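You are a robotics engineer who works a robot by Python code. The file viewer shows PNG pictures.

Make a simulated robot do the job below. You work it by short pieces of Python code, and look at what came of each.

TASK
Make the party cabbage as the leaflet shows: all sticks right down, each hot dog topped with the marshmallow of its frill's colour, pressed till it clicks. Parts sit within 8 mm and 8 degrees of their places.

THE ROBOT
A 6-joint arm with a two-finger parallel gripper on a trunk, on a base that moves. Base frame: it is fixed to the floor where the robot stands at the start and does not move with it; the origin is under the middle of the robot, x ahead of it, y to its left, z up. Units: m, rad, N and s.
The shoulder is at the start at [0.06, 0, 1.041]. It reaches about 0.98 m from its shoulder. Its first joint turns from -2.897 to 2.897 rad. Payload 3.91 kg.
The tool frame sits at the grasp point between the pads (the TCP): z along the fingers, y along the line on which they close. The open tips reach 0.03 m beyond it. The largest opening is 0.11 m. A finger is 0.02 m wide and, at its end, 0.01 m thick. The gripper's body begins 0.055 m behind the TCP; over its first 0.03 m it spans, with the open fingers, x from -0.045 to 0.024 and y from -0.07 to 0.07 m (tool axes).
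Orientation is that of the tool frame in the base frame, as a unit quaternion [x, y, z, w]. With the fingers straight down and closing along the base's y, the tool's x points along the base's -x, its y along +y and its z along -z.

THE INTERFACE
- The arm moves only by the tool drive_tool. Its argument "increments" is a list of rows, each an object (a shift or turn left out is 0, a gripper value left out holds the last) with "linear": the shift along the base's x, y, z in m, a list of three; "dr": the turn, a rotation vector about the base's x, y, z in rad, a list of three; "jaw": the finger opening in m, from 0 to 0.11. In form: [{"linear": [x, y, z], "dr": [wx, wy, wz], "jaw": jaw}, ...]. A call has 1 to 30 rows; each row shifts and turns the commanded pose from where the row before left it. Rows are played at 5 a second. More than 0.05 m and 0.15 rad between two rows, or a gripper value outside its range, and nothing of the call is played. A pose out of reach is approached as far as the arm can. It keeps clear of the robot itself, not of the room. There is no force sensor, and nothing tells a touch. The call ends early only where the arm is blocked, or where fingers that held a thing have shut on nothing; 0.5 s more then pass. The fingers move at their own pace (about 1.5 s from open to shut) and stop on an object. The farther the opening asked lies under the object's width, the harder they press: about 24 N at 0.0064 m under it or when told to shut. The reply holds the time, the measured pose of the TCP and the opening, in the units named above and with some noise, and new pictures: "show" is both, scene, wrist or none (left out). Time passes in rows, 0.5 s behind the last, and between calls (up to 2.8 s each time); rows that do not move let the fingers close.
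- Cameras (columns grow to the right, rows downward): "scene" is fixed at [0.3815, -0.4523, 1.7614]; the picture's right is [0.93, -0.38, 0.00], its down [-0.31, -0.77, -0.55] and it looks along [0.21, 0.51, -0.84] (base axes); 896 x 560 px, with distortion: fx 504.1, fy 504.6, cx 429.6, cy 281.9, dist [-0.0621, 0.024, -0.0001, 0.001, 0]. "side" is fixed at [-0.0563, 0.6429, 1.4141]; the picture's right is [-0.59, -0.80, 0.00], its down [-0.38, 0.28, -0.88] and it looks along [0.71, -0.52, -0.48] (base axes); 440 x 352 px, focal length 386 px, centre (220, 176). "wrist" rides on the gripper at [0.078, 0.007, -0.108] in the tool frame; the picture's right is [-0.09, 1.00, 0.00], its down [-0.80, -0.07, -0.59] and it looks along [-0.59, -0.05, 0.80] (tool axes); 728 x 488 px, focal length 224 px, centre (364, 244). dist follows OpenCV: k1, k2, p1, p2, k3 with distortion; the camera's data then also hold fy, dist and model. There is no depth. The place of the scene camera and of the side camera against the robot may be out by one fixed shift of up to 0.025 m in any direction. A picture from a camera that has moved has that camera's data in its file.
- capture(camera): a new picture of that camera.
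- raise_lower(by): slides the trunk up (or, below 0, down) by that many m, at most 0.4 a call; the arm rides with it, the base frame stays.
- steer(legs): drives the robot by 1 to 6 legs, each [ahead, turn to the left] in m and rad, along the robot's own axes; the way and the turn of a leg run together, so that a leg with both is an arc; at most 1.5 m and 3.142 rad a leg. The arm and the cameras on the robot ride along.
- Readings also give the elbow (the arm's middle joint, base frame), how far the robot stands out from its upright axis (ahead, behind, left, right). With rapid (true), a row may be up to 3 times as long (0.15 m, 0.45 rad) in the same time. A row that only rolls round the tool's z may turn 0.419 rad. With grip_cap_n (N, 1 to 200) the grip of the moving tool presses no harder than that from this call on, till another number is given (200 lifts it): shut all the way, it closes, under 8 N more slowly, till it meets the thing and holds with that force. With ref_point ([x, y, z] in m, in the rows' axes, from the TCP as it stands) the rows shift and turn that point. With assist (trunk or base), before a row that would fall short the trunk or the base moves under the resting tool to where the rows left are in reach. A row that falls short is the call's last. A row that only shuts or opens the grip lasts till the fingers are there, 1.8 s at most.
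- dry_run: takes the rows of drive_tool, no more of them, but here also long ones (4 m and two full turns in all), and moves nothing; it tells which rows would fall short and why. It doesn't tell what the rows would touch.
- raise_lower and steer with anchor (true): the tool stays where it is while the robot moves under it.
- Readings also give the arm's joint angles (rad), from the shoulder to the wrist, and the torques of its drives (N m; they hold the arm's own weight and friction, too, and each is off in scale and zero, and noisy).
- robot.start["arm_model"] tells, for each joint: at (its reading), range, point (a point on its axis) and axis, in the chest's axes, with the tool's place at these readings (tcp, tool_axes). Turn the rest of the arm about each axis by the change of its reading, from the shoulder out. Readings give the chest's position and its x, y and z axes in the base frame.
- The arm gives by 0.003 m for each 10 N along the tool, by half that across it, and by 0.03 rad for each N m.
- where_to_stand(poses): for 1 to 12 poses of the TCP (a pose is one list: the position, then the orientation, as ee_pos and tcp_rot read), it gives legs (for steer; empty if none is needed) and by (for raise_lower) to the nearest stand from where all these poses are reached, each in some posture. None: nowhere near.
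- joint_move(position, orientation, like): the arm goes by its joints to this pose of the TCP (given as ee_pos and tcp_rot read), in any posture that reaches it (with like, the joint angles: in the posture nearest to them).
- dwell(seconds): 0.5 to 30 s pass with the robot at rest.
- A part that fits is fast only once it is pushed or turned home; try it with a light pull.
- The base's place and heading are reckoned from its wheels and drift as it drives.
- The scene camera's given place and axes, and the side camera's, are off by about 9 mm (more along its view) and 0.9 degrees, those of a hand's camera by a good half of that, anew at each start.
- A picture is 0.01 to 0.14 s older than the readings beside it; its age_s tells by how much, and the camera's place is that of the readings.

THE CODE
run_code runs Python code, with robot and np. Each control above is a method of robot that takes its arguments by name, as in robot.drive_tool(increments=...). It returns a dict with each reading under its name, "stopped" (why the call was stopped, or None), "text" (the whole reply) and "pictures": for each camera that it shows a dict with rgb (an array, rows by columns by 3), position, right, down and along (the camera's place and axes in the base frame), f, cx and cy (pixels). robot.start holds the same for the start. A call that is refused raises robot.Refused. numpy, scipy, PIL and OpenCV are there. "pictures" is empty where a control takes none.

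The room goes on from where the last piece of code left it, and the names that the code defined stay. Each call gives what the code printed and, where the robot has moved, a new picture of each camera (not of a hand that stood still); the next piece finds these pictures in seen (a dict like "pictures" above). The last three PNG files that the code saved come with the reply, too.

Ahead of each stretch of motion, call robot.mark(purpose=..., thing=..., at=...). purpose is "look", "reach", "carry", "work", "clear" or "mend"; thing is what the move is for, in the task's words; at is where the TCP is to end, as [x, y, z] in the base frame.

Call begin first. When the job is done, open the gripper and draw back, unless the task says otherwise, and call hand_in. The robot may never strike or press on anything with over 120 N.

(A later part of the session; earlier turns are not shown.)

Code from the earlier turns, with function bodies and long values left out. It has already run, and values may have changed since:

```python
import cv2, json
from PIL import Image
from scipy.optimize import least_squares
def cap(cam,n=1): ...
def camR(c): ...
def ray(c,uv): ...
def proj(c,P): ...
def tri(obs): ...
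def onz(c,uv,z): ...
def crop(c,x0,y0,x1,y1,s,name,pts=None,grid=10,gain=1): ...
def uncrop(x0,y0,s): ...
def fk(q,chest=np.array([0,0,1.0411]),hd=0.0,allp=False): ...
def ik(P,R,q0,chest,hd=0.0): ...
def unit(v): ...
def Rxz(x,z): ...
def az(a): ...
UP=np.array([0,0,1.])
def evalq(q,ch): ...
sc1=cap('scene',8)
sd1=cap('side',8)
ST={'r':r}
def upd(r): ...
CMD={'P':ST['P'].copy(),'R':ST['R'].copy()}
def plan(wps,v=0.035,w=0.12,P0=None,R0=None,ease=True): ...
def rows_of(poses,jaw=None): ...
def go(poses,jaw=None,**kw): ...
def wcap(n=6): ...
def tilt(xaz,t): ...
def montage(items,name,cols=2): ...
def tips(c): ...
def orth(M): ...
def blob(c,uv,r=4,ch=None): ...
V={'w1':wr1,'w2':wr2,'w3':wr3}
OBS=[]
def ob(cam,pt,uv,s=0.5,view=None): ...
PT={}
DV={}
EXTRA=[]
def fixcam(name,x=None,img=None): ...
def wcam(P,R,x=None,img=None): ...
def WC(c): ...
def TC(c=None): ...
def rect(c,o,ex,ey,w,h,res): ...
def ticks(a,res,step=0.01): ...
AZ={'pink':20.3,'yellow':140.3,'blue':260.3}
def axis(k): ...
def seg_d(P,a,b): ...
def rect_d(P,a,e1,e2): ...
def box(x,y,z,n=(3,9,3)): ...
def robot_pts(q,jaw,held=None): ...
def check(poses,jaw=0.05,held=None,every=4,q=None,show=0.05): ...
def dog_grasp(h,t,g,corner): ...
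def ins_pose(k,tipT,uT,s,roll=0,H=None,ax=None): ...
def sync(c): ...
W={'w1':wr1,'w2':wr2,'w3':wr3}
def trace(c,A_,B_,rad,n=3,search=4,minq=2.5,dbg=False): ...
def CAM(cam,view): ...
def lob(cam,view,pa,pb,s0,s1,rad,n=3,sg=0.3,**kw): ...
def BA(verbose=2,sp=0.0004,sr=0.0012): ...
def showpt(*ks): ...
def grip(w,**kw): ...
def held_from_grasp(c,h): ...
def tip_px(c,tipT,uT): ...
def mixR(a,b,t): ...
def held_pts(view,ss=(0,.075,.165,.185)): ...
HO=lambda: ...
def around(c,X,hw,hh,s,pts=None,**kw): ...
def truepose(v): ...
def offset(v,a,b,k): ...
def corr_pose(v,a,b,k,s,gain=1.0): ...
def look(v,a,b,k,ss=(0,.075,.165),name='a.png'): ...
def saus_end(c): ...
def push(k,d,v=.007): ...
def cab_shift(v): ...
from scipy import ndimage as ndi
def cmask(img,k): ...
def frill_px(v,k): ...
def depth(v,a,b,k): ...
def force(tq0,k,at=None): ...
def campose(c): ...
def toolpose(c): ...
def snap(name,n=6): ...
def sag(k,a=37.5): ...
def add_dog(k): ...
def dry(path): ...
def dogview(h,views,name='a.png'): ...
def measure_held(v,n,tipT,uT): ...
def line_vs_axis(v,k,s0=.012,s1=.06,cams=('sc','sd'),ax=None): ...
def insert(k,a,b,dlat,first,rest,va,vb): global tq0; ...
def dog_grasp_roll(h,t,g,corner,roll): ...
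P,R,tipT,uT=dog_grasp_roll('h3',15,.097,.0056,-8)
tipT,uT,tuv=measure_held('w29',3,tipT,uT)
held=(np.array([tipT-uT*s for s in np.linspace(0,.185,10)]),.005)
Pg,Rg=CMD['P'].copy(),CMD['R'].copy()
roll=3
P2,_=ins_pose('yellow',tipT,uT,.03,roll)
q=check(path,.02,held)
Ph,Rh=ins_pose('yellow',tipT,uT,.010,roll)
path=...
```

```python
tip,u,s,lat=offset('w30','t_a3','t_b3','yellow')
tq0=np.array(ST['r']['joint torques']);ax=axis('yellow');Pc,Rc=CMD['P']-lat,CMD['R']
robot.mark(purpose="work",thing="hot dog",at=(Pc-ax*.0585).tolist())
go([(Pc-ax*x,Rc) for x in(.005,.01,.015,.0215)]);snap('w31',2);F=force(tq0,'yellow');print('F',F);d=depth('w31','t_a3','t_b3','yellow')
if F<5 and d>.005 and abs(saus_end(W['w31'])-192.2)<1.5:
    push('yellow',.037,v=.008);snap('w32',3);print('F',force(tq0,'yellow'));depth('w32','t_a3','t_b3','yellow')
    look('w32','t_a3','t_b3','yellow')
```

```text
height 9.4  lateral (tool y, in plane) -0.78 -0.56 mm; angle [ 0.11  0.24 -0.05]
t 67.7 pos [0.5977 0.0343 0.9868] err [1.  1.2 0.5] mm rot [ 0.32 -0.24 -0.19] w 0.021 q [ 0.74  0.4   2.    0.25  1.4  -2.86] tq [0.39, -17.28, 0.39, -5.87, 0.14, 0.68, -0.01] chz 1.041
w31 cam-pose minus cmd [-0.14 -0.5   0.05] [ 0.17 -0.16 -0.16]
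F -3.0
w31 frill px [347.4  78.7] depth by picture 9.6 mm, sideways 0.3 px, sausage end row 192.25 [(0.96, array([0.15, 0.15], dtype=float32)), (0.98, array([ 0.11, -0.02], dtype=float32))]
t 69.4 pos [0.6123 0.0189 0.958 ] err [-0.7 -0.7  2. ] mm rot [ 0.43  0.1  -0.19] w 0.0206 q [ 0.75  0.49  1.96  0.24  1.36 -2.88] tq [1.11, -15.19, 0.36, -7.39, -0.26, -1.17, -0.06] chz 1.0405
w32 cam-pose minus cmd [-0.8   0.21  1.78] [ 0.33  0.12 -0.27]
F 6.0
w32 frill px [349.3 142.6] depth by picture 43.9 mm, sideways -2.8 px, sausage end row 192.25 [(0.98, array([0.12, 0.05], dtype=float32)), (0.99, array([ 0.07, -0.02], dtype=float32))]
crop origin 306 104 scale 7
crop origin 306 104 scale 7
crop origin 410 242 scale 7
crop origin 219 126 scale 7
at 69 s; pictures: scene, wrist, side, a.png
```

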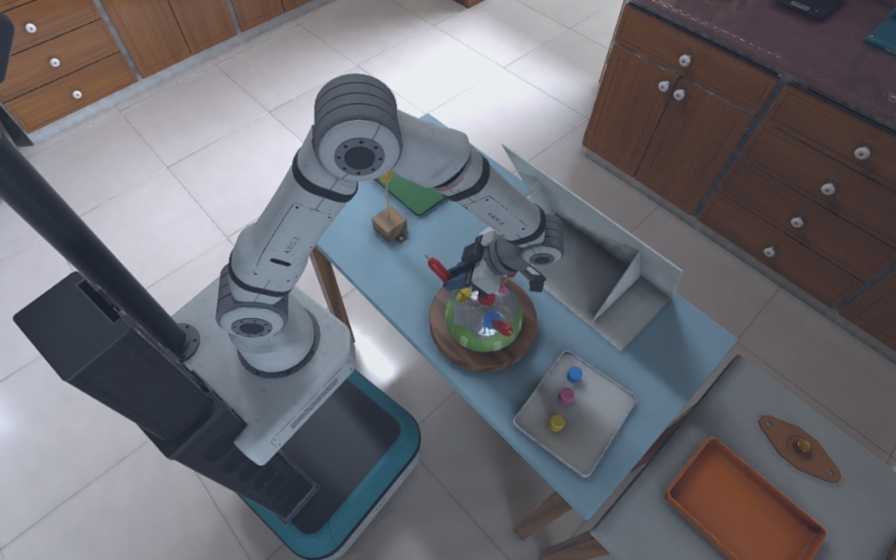

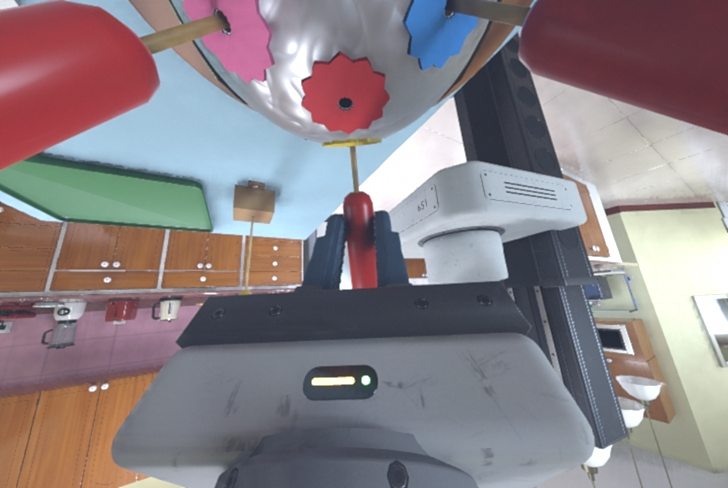

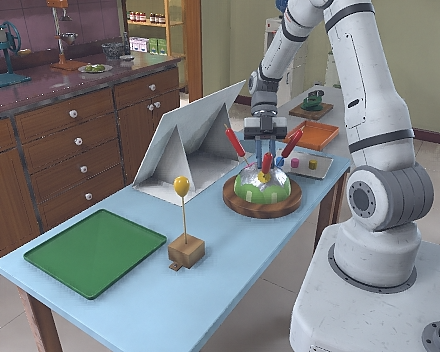

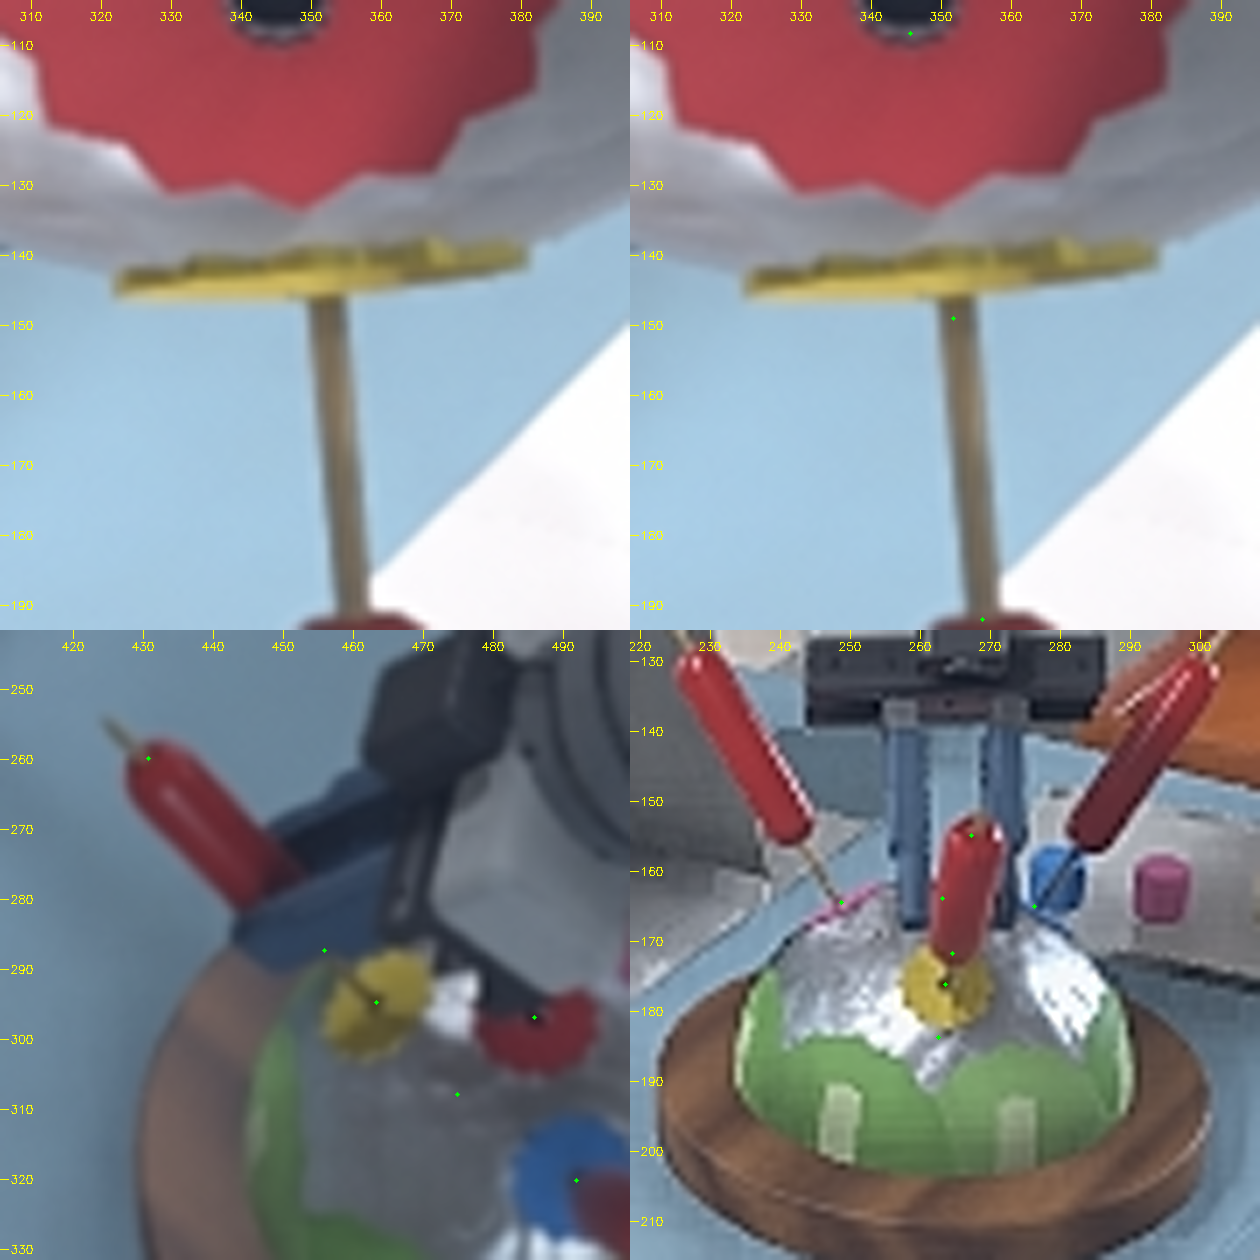

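```python
add_dog('yellow')
def cyl_pts(top,ax,r,h,n=48,ch=.0015):
    e1=unit(np.cross(ax,[.3,.9,.1]));e2=np.cross(ax,e1);a=np.linspace(0,2*np.pi,n,endpoint=False);c=np.cos(a)[:,None]*e1+np.sin(a)[:,None]*e2
    return np.vstack([top+c*(r-ch),top-ax*ch+c*r,top-ax*(h-ch)+c*r,top-ax*h+c*(r-ch)])
def outline(c,top,ax,r=.013,h=.024,step=3):
    uv=proj(c,cyl_pts(top,ax,r,h));hl=uv[cv2.convexHull(uv.astype(np.float32),returnPoints=False)[:,0]];hl=np.r_[hl,hl[:1]]
    s=np.r_[0,np.cumsum(np.linalg.norm(np.diff(hl,axis=0),axis=1))];t=np.arange(0,s[-1],step);return np.c_[np.interp(t,s,hl[:,0]),np.interp(t,s,hl[:,1])]
def TCAM(v): return wcam(*truepose(v),img=W[v])
def support(c,k,X,rad,nd=24):
    """support function of a marshmallow's outline"""
    m0=proj(c,X);ys,xs=np.mgrid[-rad:rad:.25,-rad:rad:.25];p=cv2.remap(c['rgb'].astype(np.float32),(m0[0]+xs).astype(np.float32),(m0[1]+ys).astype(np.float32),cv2.INTER_LINEAR)
    f_={'blue':p[...,2]-p[...,0],'pink':p[...,0]-p[...,1],'yellow':p[...,0]-p[...,2]}[k]/(p.sum(2)+30);n=f_.shape[0]//2
    fg=np.median(f_[n-8:n+8,n-8:n+8]);bg=np.percentile(f_,25);lab,_=ndi.label(f_>bg+.45*(fg-bg));m=lab==lab[n,n]
    D=np.array([[np.cos(a),np.sin(a)] for a in np.linspace(0,2*np.pi,nd,endpoint=False)]);return D,(np.c_[xs[m]+m0[0],ys[m]+m0[1]]@D.T).max(0)+.1
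def fit_marsh(k,cams,x0=None,fix=None):
    obs=[(c,*support(c,k,PT['m'+k]-UP*.012,rad),w) for c,rad,w in cams]
    def f(x):
        rh=x[3:] if fix is None else fix
        return np.concatenate([((proj(c,cyl_pts(x[:3],UP,*rh))@D.T).max(0)-s)*w for c,D,s,w in obs])
    s=least_squares(f,np.r_[PT['m'+k],.013,.024] if fix is None else PT['m'+k],x_scale=.001,loss='soft_l1');print(k,s.x,'rms',np.sqrt((s.fun**2).mean()));return s.x
MF={k:fit_marsh(k,[(fixcam('sc',img=sc1),14,1),(TCAM('w8'),40,.7),(TCAM('w2'),9,1),(fixcam('sd',img=sd1),9,.5)]) for k in AZ}
o=PT['mpink'].copy();o[2]=.809
Image.fromarray(ticks(rect(TCAM('w8'),o,az(0),-az(90),0.3,0.3,0.0004),0.0004)).save('a.png')
def marsh_grasp(k,xaz,t=-35,zc=.021,below=.0085):
    R=tilt(xaz,t);G=PT['m'+k]-UP*below;P=G-R[:,2]*zc
    return P,R,R.T@(PT['m'+k]-UP*MH-P),R.T@-UP
MH=.024
def sight(q,jaw,X):
    out={}
    for cam in('sc','sd'):
        o=fixcam(cam)['position'];out[cam]=min((round((seg_d(Y,X,o)-r_).min()*1000),a) for a,(Y,r_) in robot_pts(q,jaw).items())
    return out
for k,xazs,q0,rolls in[('yellow',(221,250),-2,(-30,0,20)),('pink',(200,230),-1.5,(-20,0,20)),('blue',(40,80),1.5,(-30,0,30))]:
    print('==',k)
    for xa in xazs:
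        P,R,mT,muT=marsh_grasp(k,xa);check([(P,R)],.045,q=np.array([1.1,.7,0,1.8,-np.sign(q0),.8,q0]))
    for ro in rolls:
        print(' roll',ro);q=check([ins_pose(k,mT,muT,s,ro,ax=sag(k)) for s in(.118,.15)],.026,q=np.array([.7,.2,0,1.7,0,1,q0]));print('  ',sight(q,.026,PT[k]+sag(k)*.14))
```

```text
pink [ 0.7344 -0.2358  0.8297  0.0131  0.0244] rms 0.2744531763156359
yellow [ 0.6906 -0.2753  0.8294  0.013   0.0236] rms 0.2742013837436474
blue [ 0.7723 -0.2038  0.8292  0.0132  0.0246] rms 0.5003854504751578
== yellow
0 [ 0.6811 -0.2839  0.8367] [ 1.39  0.8   1.75  0.88  0.84 -2.3 ]  
  near: fing-table 4@0
0 [ 0.6861 -0.2873  0.8367] [ 1.36  0.91  1.51  0.59  1.13 -2.45]  JUMP 0.45
  near: fing-table 4@0
 roll -30
0 [0.5537 0.0599 1.0198] [ 0.65 -0.19  2.52  0.35  0.6  -2.44]  JUMP 0.82
1 [0.5387 0.0723 1.0452] [ 0.61 -0.29  2.51  0.29  0.69 -2.34]  
  near: fing-dog_yellow 1@0
   {'sc': (-7, 'cam'), 'sd': (8, 'fing')}
 roll 0
0 [0.5586 0.0637 1.0208] [ 0.49 -0.09  2.38 -0.04  0.81 -2.42]  JUMP 0.68
1 [0.5436 0.0761 1.0462] [ 0.45 -0.17  2.38 -0.04  0.9  -2.38]  
  near: fing-dog_yellow 1@0
   {'sc': (9, 'fing'), 'sd': (11, 'fing')}
 roll 20
0 [0.5608 0.0673 1.0203] [ 0.37 -0.02  2.32 -0.23  0.94 -2.46]  JUMP 0.62
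1 [0.5457 0.0797 1.0457] [ 0.33 -0.09  2.32 -0.21  1.03 -2.44]  
  near: fing-dog_yellow 1@0
   {'sc': (5, 'fing'), 'sd': (7, 'fing')}
== pink
0 [ 0.7223 -0.2408  0.8366] [ 1.26  0.73  1.91  1.26  0.57 -2.24]  JUMP 0.74
  near: fing-table 4@0
0 [ 0.7259 -0.2459  0.8366] [ 1.28  0.83  1.68  0.83  0.89 -2.28]  JUMP 0.78
  near: fing-table 4@0
 roll -20
0 [0.7765 0.0308 1.0203] [ 0.48  0.42  1.72 -0.25  1.01  0.07]  JUMP 1.57
1 [0.7947 0.0376 1.0457] [ 0.47  0.44  1.62 -0.24  1.1   0.06]  
  near: fing-dog_pink 1@0, body-leaf 13@0, fing-leaf 37@1
   {'sc': (12, 'fing'), 'sd': (16, 'fing')}
 roll 0
0 [0.7774 0.0267 1.0208] [ 0.57  0.44  1.68 -0.02  1.06 -0.41]  JUMP 1.09
1 [0.7956 0.0335 1.0461] [ 0.55  0.46  1.58 -0.02  1.15 -0.4 ]  
  near: fing-dog_pink 1@0, body-leaf 31@0, fing-leaf 46@1
   {'sc': (15, 'fing'), 'sd': (14, 'fing')}
 roll 20
0 [0.7793 0.0231 1.0203] [ 0.63  0.5   1.59  0.15  1.21 -0.84]  JUMP 0.66
1 [0.7976 0.0299 1.0457] [ 0.62  0.52  1.49  0.15  1.29 -0.81]  
  near: fing-dog_pink 1@0, body-leaf 12@0, fing-leaf 37@1
   {'sc': (17, 'fing'), 'sd': (13, 'fing')}
== blue
0 [ 0.7809 -0.1965  0.8361] [ 0.79  0.99  1.33 -0.53  1.24  2.44]  JUMP 0.94
  near: cam-leaf -20@0, fing-table 4@0, fore-leaf 4@0, wrist-leaf 14@0
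0 [ 0.7737 -0.1924  0.8361] [ 0.75  0.83  1.69 -0.92  0.8   2.21]  JUMP 0.71
  near: fing-table 4@0, fore-dog_pink 31@0, cam-leaf 38@0, wrist-dog_pink 42@0
 roll -30
0 [ 0.6419 -0.1464  1.0198] [1.   0.39 1.79 0.01 1.27 1.66]  
1 [ 0.6386 -0.1656  1.0451] [ 1.03  0.38  1.74 -0.01  1.34  1.63]  
  near: fing-dog_blue 1@0
   {'sc': (4, 'fing'), 'sd': (14, 'fing')}
 roll 0
0 [ 0.6362 -0.1442  1.0207] [1.01 0.23 1.99 0.05 0.93 1.19]  
1 [ 0.6329 -0.1634  1.0461] [1.05 0.22 1.94 0.05 1.01 1.16]  
  near: fing-dog_blue 1@0
   {'sc': (2, 'fing'), 'sd': (15, 'fing')}
 roll 30
0 [ 0.63   -0.1444  1.0198] [1.1  0.13 2.17 0.36 0.65 0.44]  JUMP 1.06
1 [ 0.6268 -0.1636  1.0451] [1.15 0.11 2.11 0.34 0.74 0.43]  
  near: fing-dog_blue 1@0
   {'sc': (-12, 'wrist'), 'sd': (17, 'fing')}
at 69 s; pictures: a.png
```

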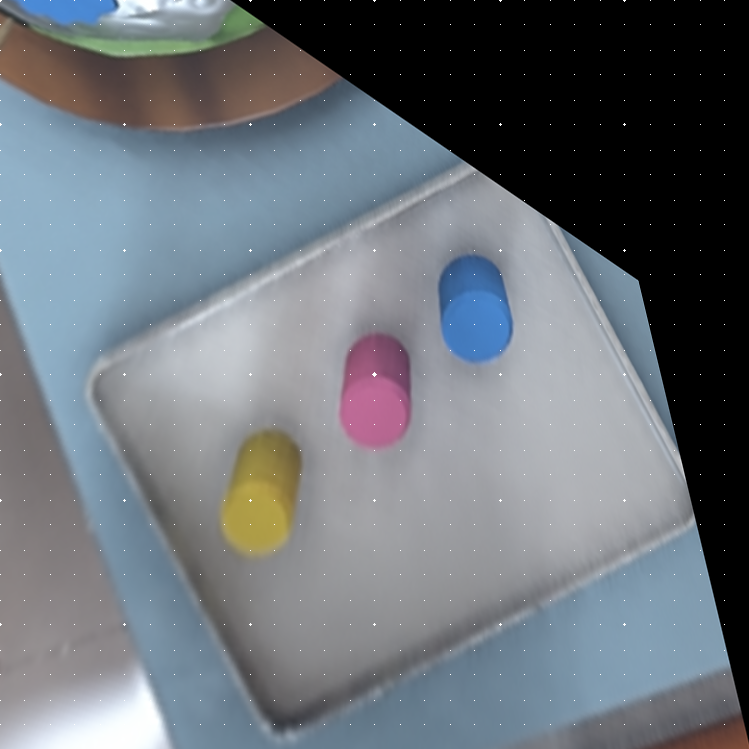

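```python
OBS[:]=[o for o in OBS if o[2] not in('mblue','mpink','myellow')]
for k in AZ: PT['m'+k]=np.r_[MF[k][:2],.8292]
P,R,mT,muT=marsh_grasp('yellow',235);pre=P+UP*.045
Pc,Rc=CMD['P']+axis('yellow')*.0025,CMD['R'].copy()
wps=[(Pc-Rc[:,2]*.035+UP*.03,Rc),((.635,-.02,1.08),tilt(310,-25)),((.665,-.19,1.10),tilt(265,-25)),((.68,-.28,1.03),mixR(tilt(265,-25),R,.8)),(pre+UP*.04,R),(pre,R)]
path=plan(wps,v=.035,w=.13,P0=Pc,R0=Rc)
q=check(path+[(P,R)],.05);print(len(path));dry(path)
```

```text
0 [0.6169 0.0169 0.9735] [ 0.76  0.48  1.93  0.23  1.41 -2.87]  
4 [ 0.6351 -0.0207  1.0743] [ 0.83  0.26  1.86  0.22  1.43 -2.69]  
8 [ 0.6532 -0.1232  1.0921] [ 1.07  0.31  1.72  0.3   1.43 -2.46]  
12 [ 0.6713 -0.2278  1.0706] [ 1.27  0.45  1.59  0.44  1.37 -2.23]  
16 [ 0.6822 -0.2831  0.9659] [ 1.37  0.64  1.61  0.62  1.17 -2.21]  
20 [ 0.6837 -0.2851  0.8379] [ 1.38  0.85  1.64  0.73  0.98 -2.36]  
  near: fing-table 6@20, fing-dog_yellow 14@0
20
every row is in reach
at 69 s; pictures: scene, wrist, side
```

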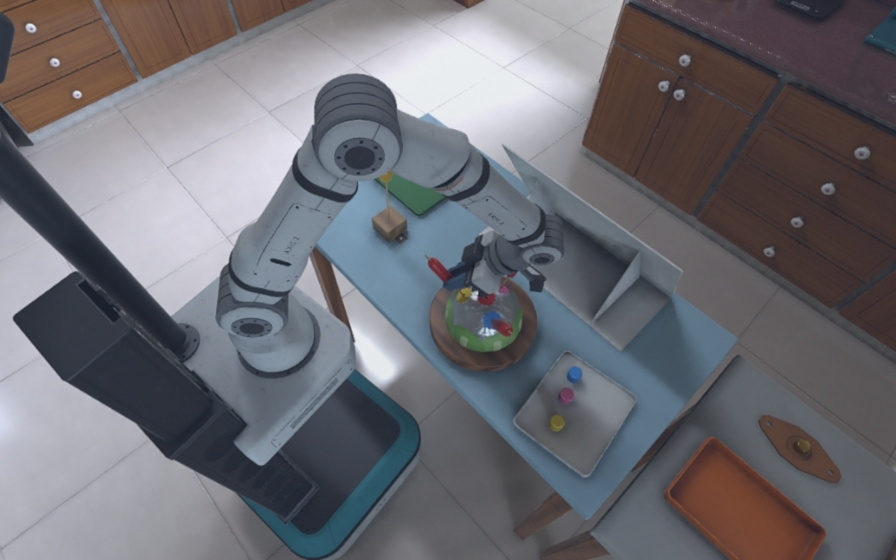

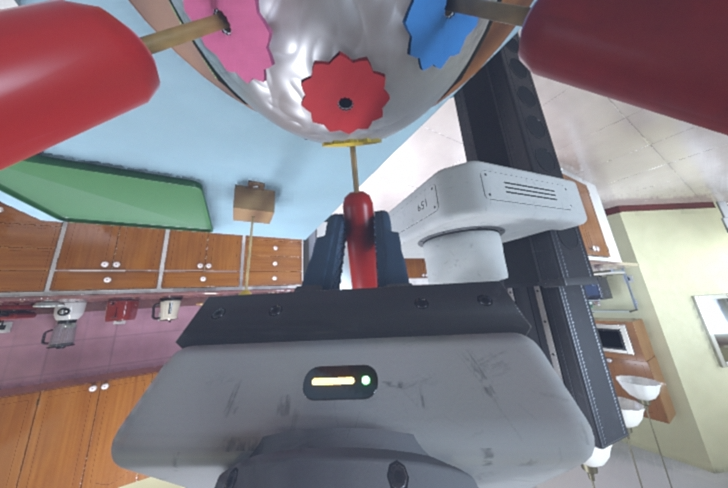

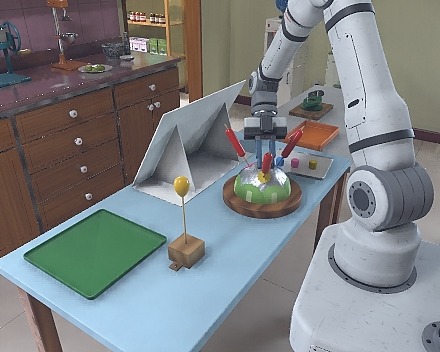

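```python
robot.mark(purpose="clear",thing="hot dog",at=path[7][0].tolist())
r=robot.drive_tool(increments=rows_of([(Pc,Rc)])+[{'jaw':.046}]);upd(r);CMD['P']=Pc.copy();print(r['gripper_width'],r['stopped'])
go(path[:8]);snap('w33')
robot.mark(purpose="reach",thing="yellow marshmallow",at=P.tolist())
go(path[8:]);snap('w34')
for k in AZ: PT['tip'+k]=PT[k]+sag(k)*.1385+az(AZ[k])*.001;PT['foot'+k]=PT[k]+az(AZ[k])*.001
pts=[PT['tip'+k] for k in AZ]+HO()
c=CAM('w','w33');crop(c,150,60,560,300,3,'a.png',pts=proj(c,pts),grid=20)
c=CAM('w','w34');crop(c,270,130,450,290,6,'b.png',pts=np.vstack([outline(c,PT['m'+k],UP) for k in AZ]))
montage([around(CAM(cam,v),PT['red']+UP*.04,70,60,5,pts) for v in('w33','w34') for cam in('sc','sd')],'c.png')
```

```text
0.0461 None
t 72.4 pos [ 0.6474 -0.0965  1.0897] err [-1.1  0.   0.7] mm rot [ 0.1  -0.33 -0.13] w 0.0461 q [ 1.02  0.28  1.77  0.28  1.43 -2.52] tq [-0.1, -16.33, 0.16, -7.58, 0.2, 0.27, 0.07] chz 1.0403
w33 cam-pose minus cmd [0.93 0.16 0.11] [ 0.12 -0.26 -0.15]
t 75.3 pos [ 0.6826 -0.2859  0.8818] err [-1.1 -0.8 -1.1] mm rot [-0.38 -0.23 -0.06] w 0.0461 q [ 1.38  0.77  1.65  0.7   1.03 -2.31] tq [-0.25, -23.46, 0.24, -6.51, 0.34, 0.44, 0.08] chz 1.0403
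w34 cam-pose minus cmd [-0.59 -1.33 -0.55] [-0.32 -0.16  0.05]
crop origin 417 226 scale 5
crop origin 193 90 scale 5
crop origin 417 226 scale 5
crop origin 193 90 scale 5
at 75 s; pictures: scene, wrist, side, a.png, b.png, c.png
```

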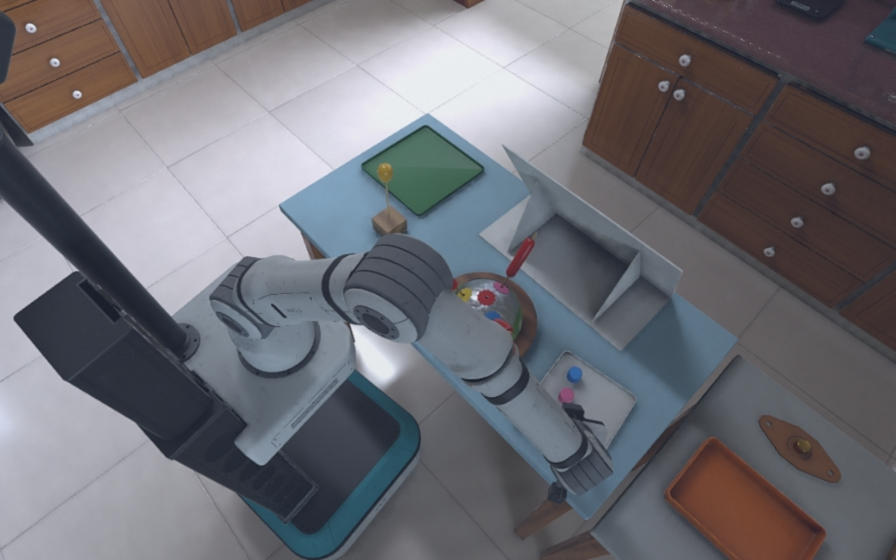

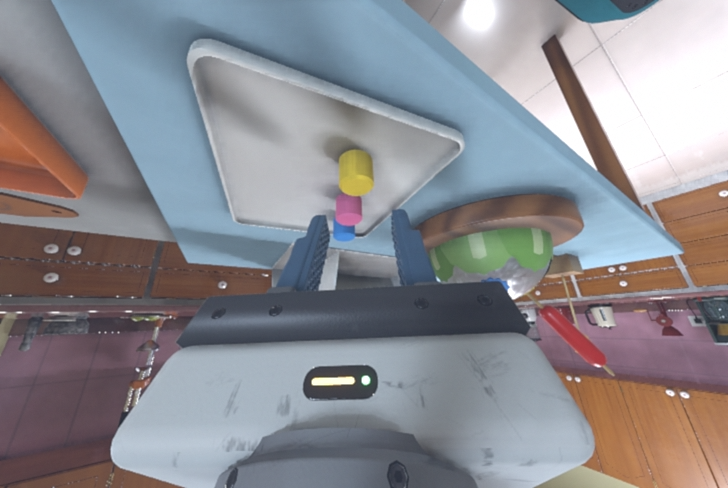

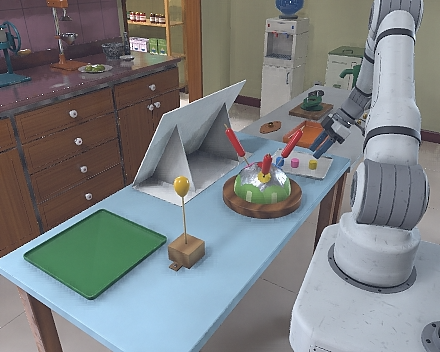

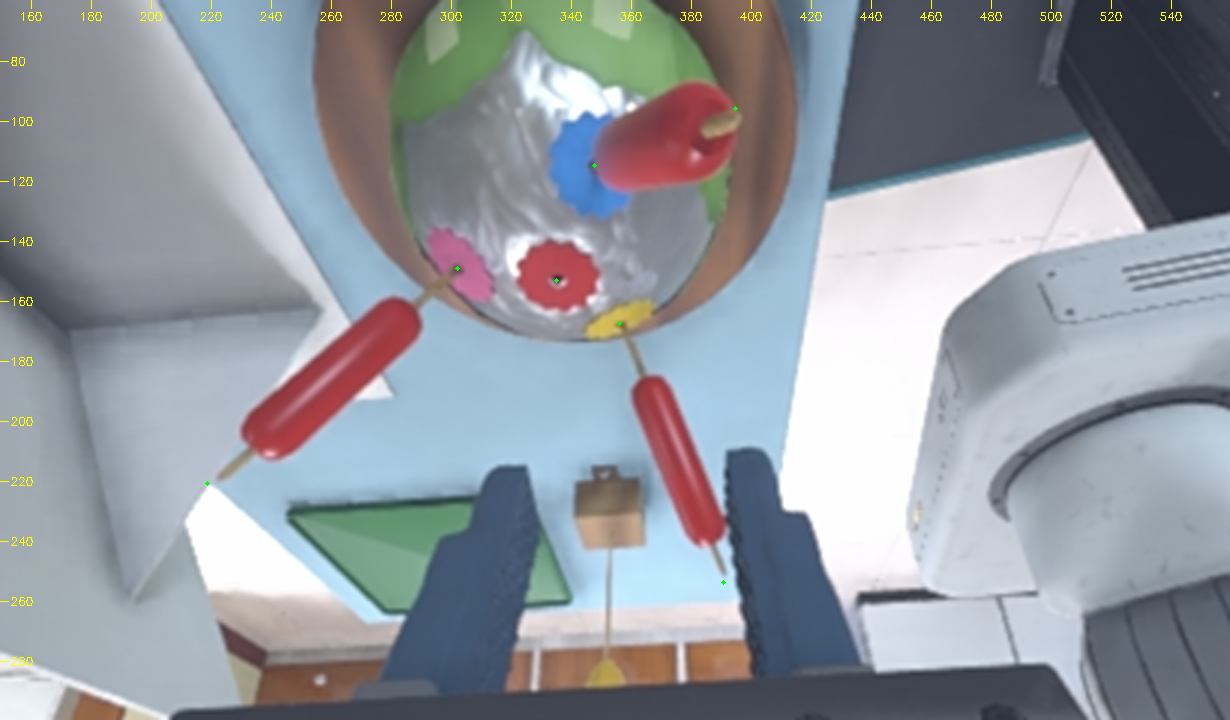

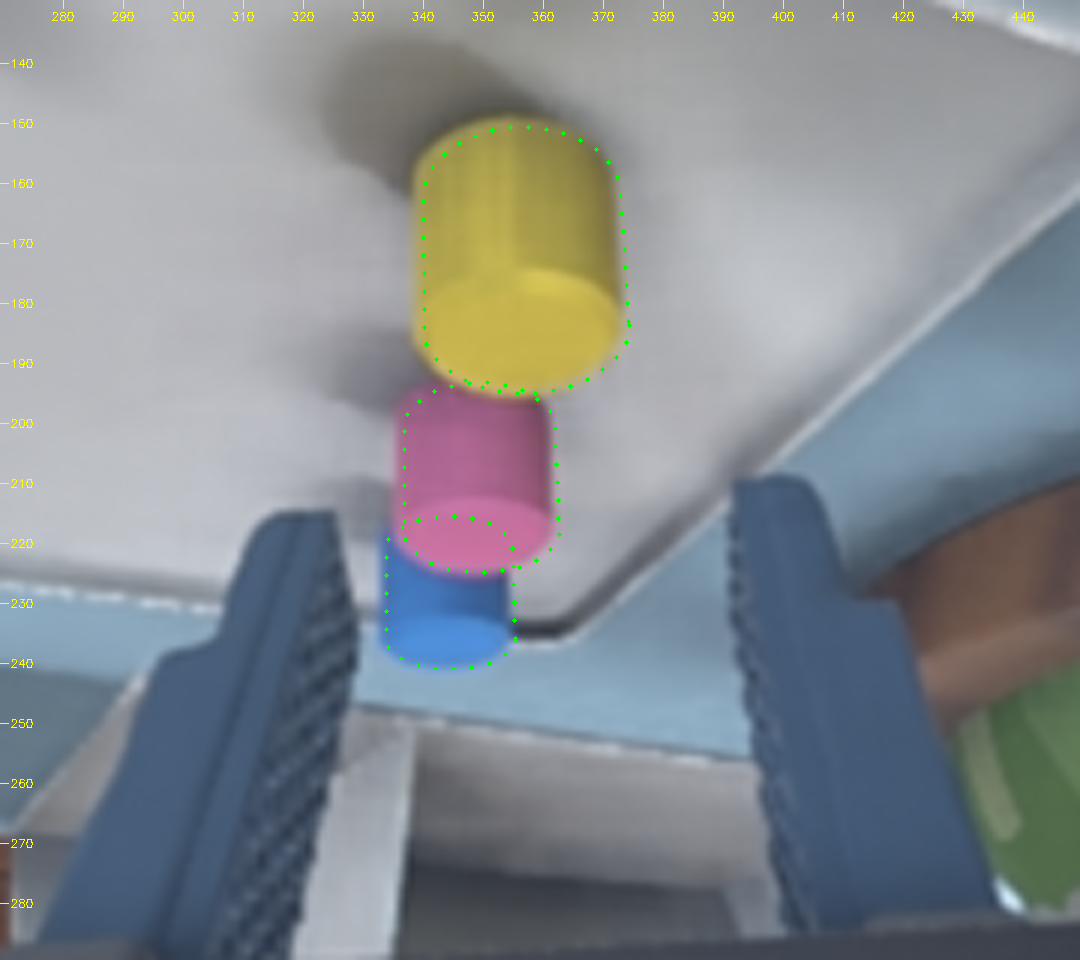

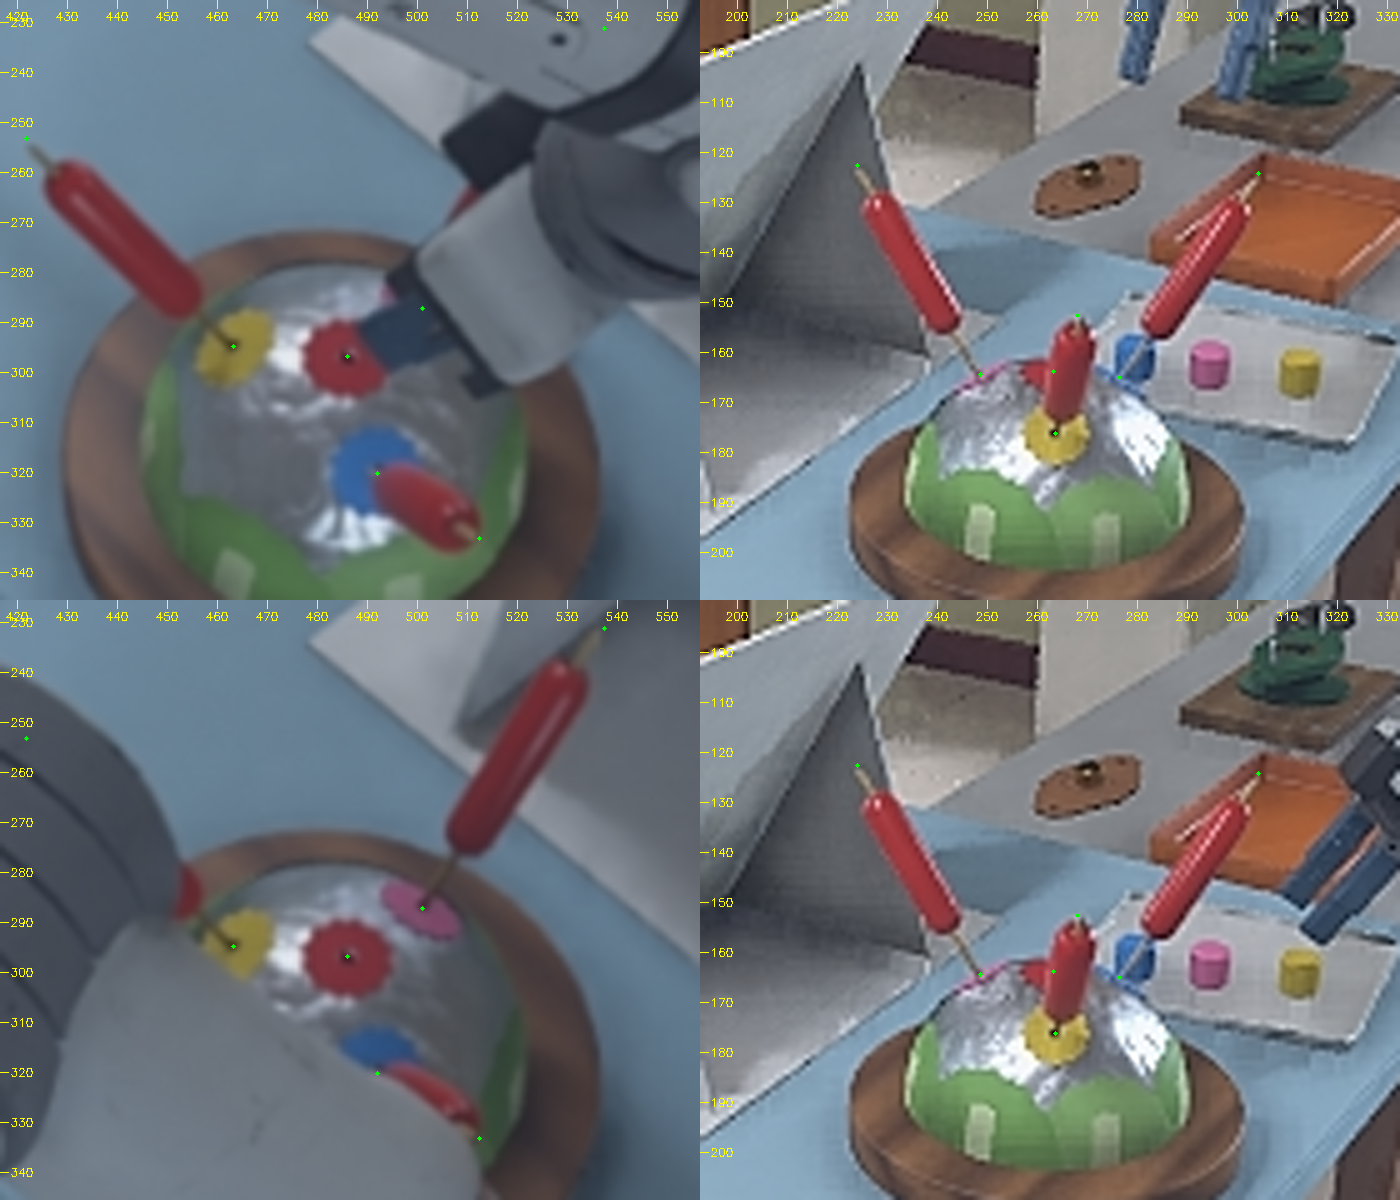

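```python
P=P-R[:,1]*.0009
go(plan([(P,R)],v=0.018));grip(0.0);snap('w35',4)
V['w33']=W['w33'];c=CAM('w','w33');ob('w33','red',uncrop(150,60,3)(558,279.5),.6)
for k in AZ: PT['tip'+k]=PT['foot'+k]+sag(k)*.136
def dog_obs(cam,v,k,tip=True,saus=(.05,.105),n=2):
    l=lob(cam,v,'foot'+k,'tip'+k,*saus,.011,n,sg=.3) if saus else []
    if tip: l+=lob(cam,v,'foot'+k,'tip'+k,.125,.132,.002,1,sg=.4)
    return len(l)
print([dog_obs(*a) for a in[('sc','w33','yellow'),('sd','w33','yellow',False,(.06,.095),1),('w','w33','yellow'),('sc','w34','pink'),('sd','w34','pink'),('w','w33','pink'),('sd','w34','blue',False,(.045,.07),1),('w','w20','blue')]])
ob('sc','tipblue',(511.8,333.2),.6);ob('w33','tipblue',uncrop(150,60,3)(736,117),1.5);ob('w20','tipblue',uncrop(139,149,4)(202,411),1)
EXTRA.append(lambda g:np.concatenate([np.r_[(g('foot'+k)-g(k)-az(AZ[k])*.0008+UP*.0006)/.0004,(np.linalg.norm(g('tip'+k)-g('foot'+k))-.136)/.001] for k in AZ]))
BA(sp=.0007,sr=.003)
def dogax(k): return unit(PT['tip'+k]-PT['foot'+k])
def showdogs():
    for k in AZ:
        d=dogax(k);print(k,PT['tip'+k],np.round(BA.sd['tip'+k],1),'az %.1f lean %.1f len %.1f'%(np.degrees(np.arctan2(d[1],d[0]))%360,np.degrees(np.arccos(d[2])),1000*np.linalg.norm(PT['tip'+k]-PT['foot'+k])))
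showdogs()
c=TC(W['w35']);crop(c,310,160,410,270,9,'a.png',pts=outline(c,mT-muT*MH,-muT,h=.026))
ims=[]
for v,k in(('w33','yellow'),('w33','pink'),('w20','blue')):
    c=TCAM(v);o=PT['foot'+k]+dogax(k)*.1;ims.append(ticks(rect(c,o,dogax(k),unit(np.cross(dogax(k),o-c['position'])),.22,.04,.000166667),.000166667))
Image.fromarray(np.vstack(ims)).save('b.png')
```

```text
t 76.5 pos [ 0.6843 -0.2863  0.8376] err [-0.1 -0.7 -0.3] mm rot [-0.46 -0.15  0.05] w 0.0461 q [ 1.38  0.85  1.64  0.73  0.97 -2.37] tq [0.52, -24.53, 0.22, -5.5, 0.37, 0.36, -0.01] chz 1.0403
t 77.3 w 0.0254 None [0.19, -24.0, 0.15, -6.07, 0.36, 0.46, 0.02]
w35 cam-pose minus cmd [-0.81 -0.26  0.82] [-0.34 -0.17  0.1 ]
[3, 1, 3, 3, 3, 3, 1, 3]
rms 0.42 0.32 w [ 6.6  4.8 -4.3  6.5  9.7 -1.9] +- [0.5 0.4 0.5 1.7 2.  1.7]
  res ('sc', None, 'blkA') [-1.4  0.9]
pink [0.778  0.0294 1.0011] [1.  0.9 1.1] az 21.8 lean 37.6 len 136.0
yellow [0.5561 0.0653 1.0001] [0.9 2.3 1.8] az 140.6 lean 38.2 len 136.0
blue [ 0.6343 -0.1451  1.0015] [0.7 0.8 1. ] az 259.3 lean 37.4 len 136.2
at 77 s; pictures: scene, wrist, side, a.png, b.png
```

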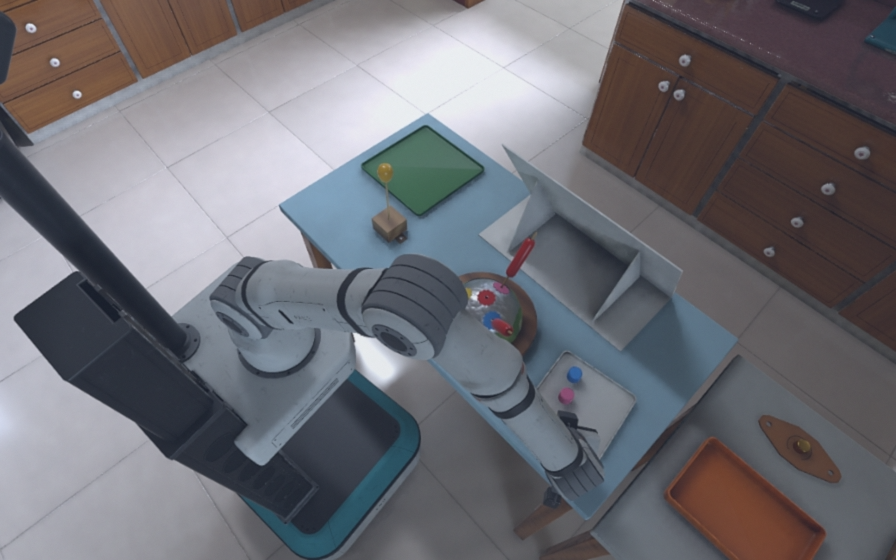

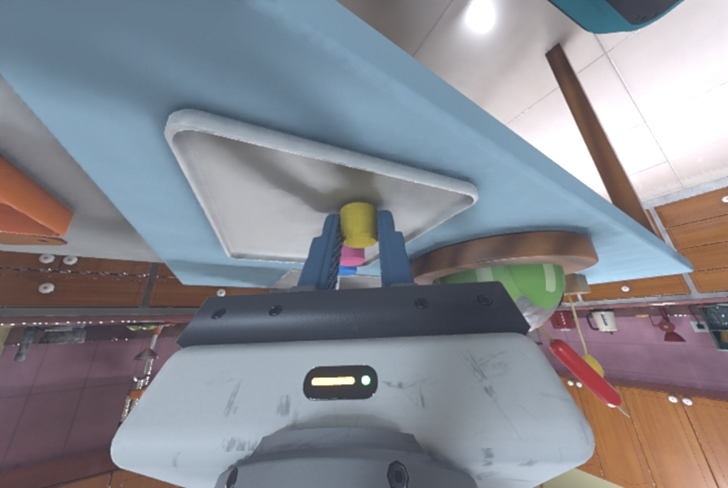

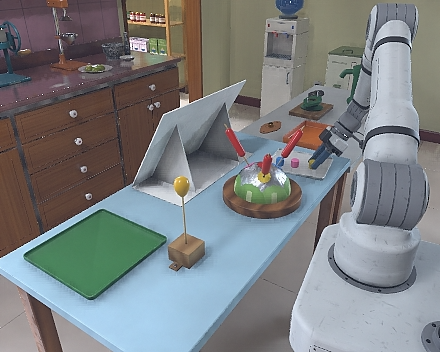

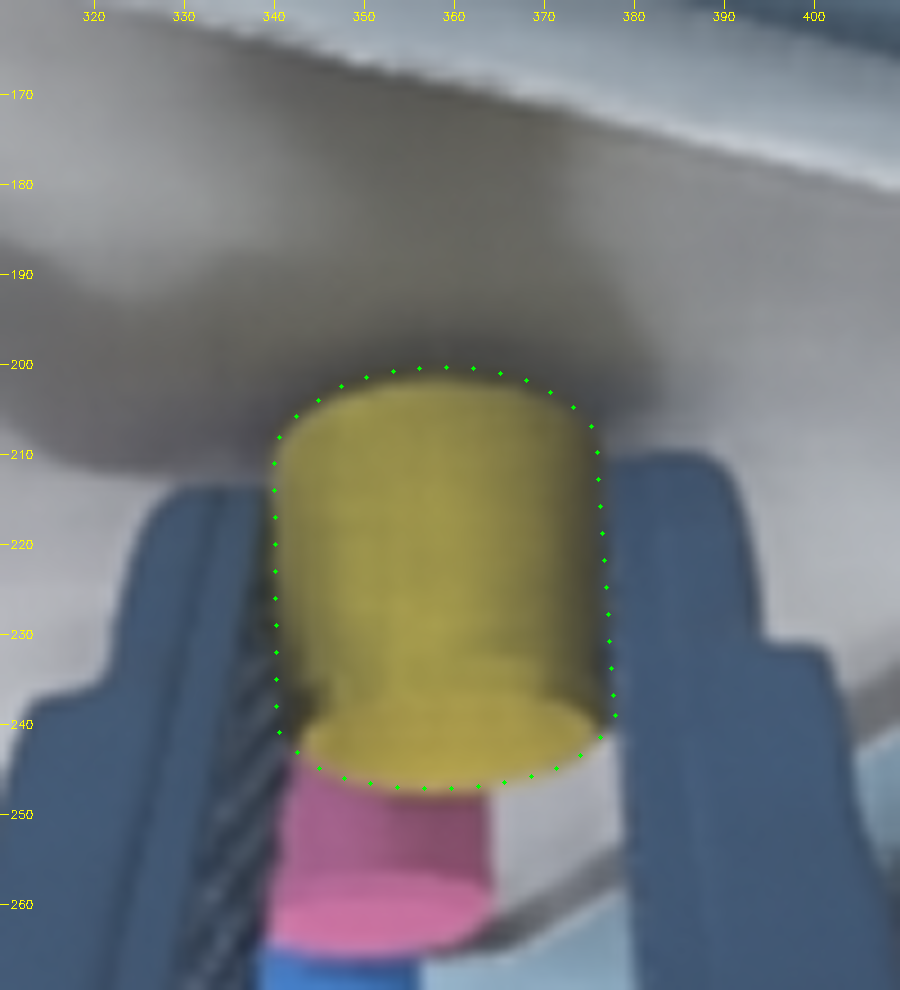

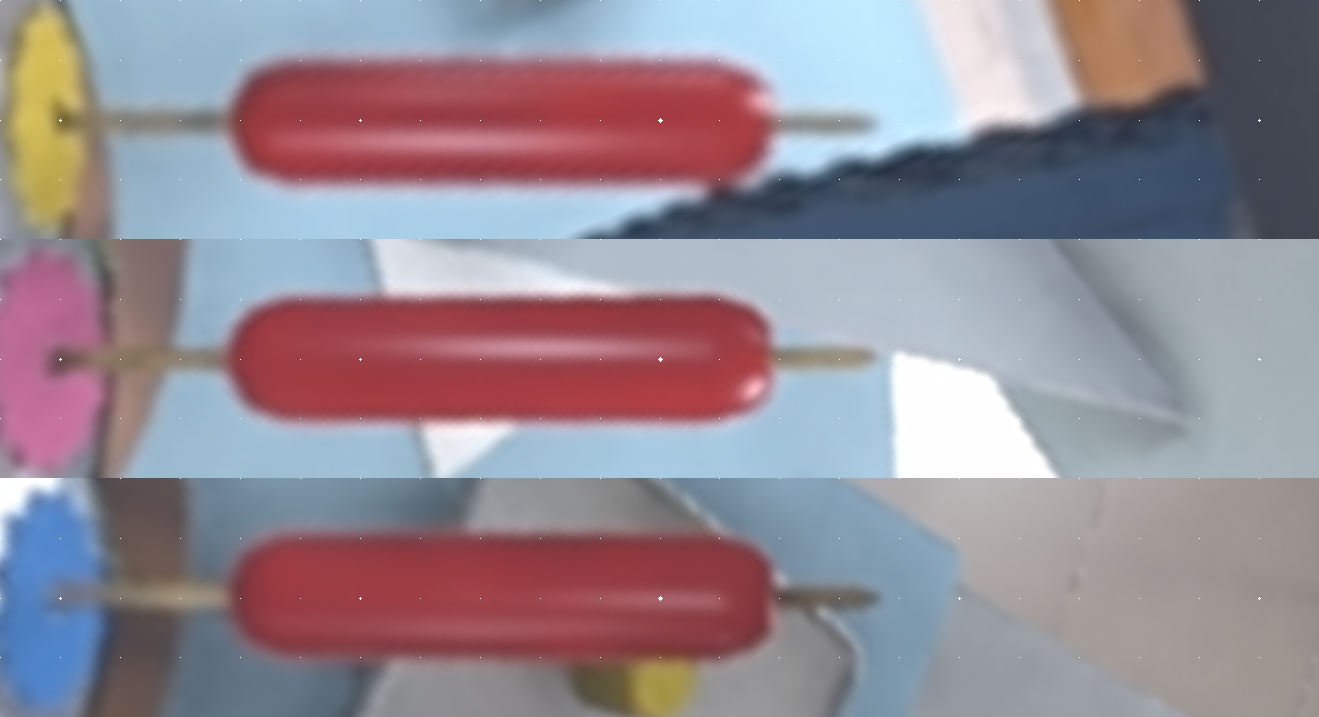

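```python
MH=.0255
mT=mT+muT*.001
for k in AZ: PT['m'+k][2]=.8295
def marsh_pose(k,s,roll=0): return ins_pose(k,mT,muT,s,roll,H=PT['tip'+k],ax=dogax(k))
held=(np.array([mT-muT*.013]),.018)
Pg,Rg=CMD['P'].copy(),CMD['R'].copy();roll=5
Ph,Rh=marsh_pose('yellow',.012,roll);P2,_=marsh_pose('yellow',.035,roll)
path=plan([(Pg+UP*.06,Rg),((.665,-.27,1.05),mixR(Rg,Rh,.3)),((.615,-.14,1.11),mixR(Rg,Rh,.6)),((.56,.03,1.10),mixR(Rg,Rh,.95)),(P2,Rh),(Ph,Rh)],v=.036,w=.13)
q=check(path,.026,held);print(len(path))
d=robot.dry_run(increments=rows_of(path))['text'];print(d)
assert 'every row' in d
robot.mark(purpose="carry",thing="yellow marshmallow",at=Ph.tolist())
go(path);snap('w36')
def mlook(v,k,name='a.png',over=True):
    P,R=truepose(v);top=P+R@(mT-muT*MH);up=-R@muT;its=[]
    for o in(False,True):
      for cam,hw,s in(('w',50,5),('sc',25,10),('sd',18,14)):
        c=TCAM(v) if cam=='w' else CAM(cam,v);m=proj(c,PT['tip'+k]).astype(int)
        pts=np.vstack([outline(c,top,up,h=MH,step=20/s),proj(c,[PT['tip'+k],PT['tip'+k]-dogax(k)*.0175]),outline(c,PT['tip'+k]-dogax(k)*.0175,dogax(k),.011,.09,step=20/s)]) if o else None
        its.append((c,m[0]-hw,m[1]-hw,m[0]+hw,m[1]+hw,s,dict(pts=pts)))
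        if o: print(cam,'origin',m-hw,s)
    montage(its,name,cols=3)
mlook('w36','yellow')
```

```text
0 [ 0.6844 -0.2856  0.8557] [ 1.38  0.82  1.64  0.72  1.   -2.34]  
4 [ 0.6717 -0.2754  0.9972] [ 1.34  0.57  1.6   0.49  1.21 -2.36]  
8 [ 0.6356 -0.1935  1.0853] [ 1.2   0.27  1.77  0.29  1.26 -2.54]  
12 [ 0.5903 -0.0637  1.1055] [ 0.91 -0.03  2.07  0.11  1.15 -2.62]  
16 [0.543  0.0637 1.0773] [ 0.46 -0.2   2.31 -0.07  1.02 -2.42]  
18 [0.5422 0.078  1.0435] [ 0.4  -0.16  2.38 -0.09  0.92 -2.37]  
  near: held-dog_yellow -1@18, fing-dog_yellow 11@18, held-table 15@0, fing-table 23@0, held-dog_blue 48@8
19
every row is in reach
t 81.6 pos [0.5405 0.0788 1.0423] err [-1.7  0.8 -1.2] mm rot [ 0.06 -0.25 -0.16] w 0.0253 q [ 0.4  -0.16  2.38 -0.1   0.91 -2.37] tq [-0.17, -6.11, 0.45, -7.42, -0.16, -0.11, 0.06] chz 1.0403
w36 cam-pose minus cmd [-0.63 -0.88 -0.43] [ 0.02 -0.36 -0.07]
w origin [306 145] 5
sc origin [396 229] 10
sd origin [249 136] 14
at 82 s; pictures: scene, wrist, side, a.png
```

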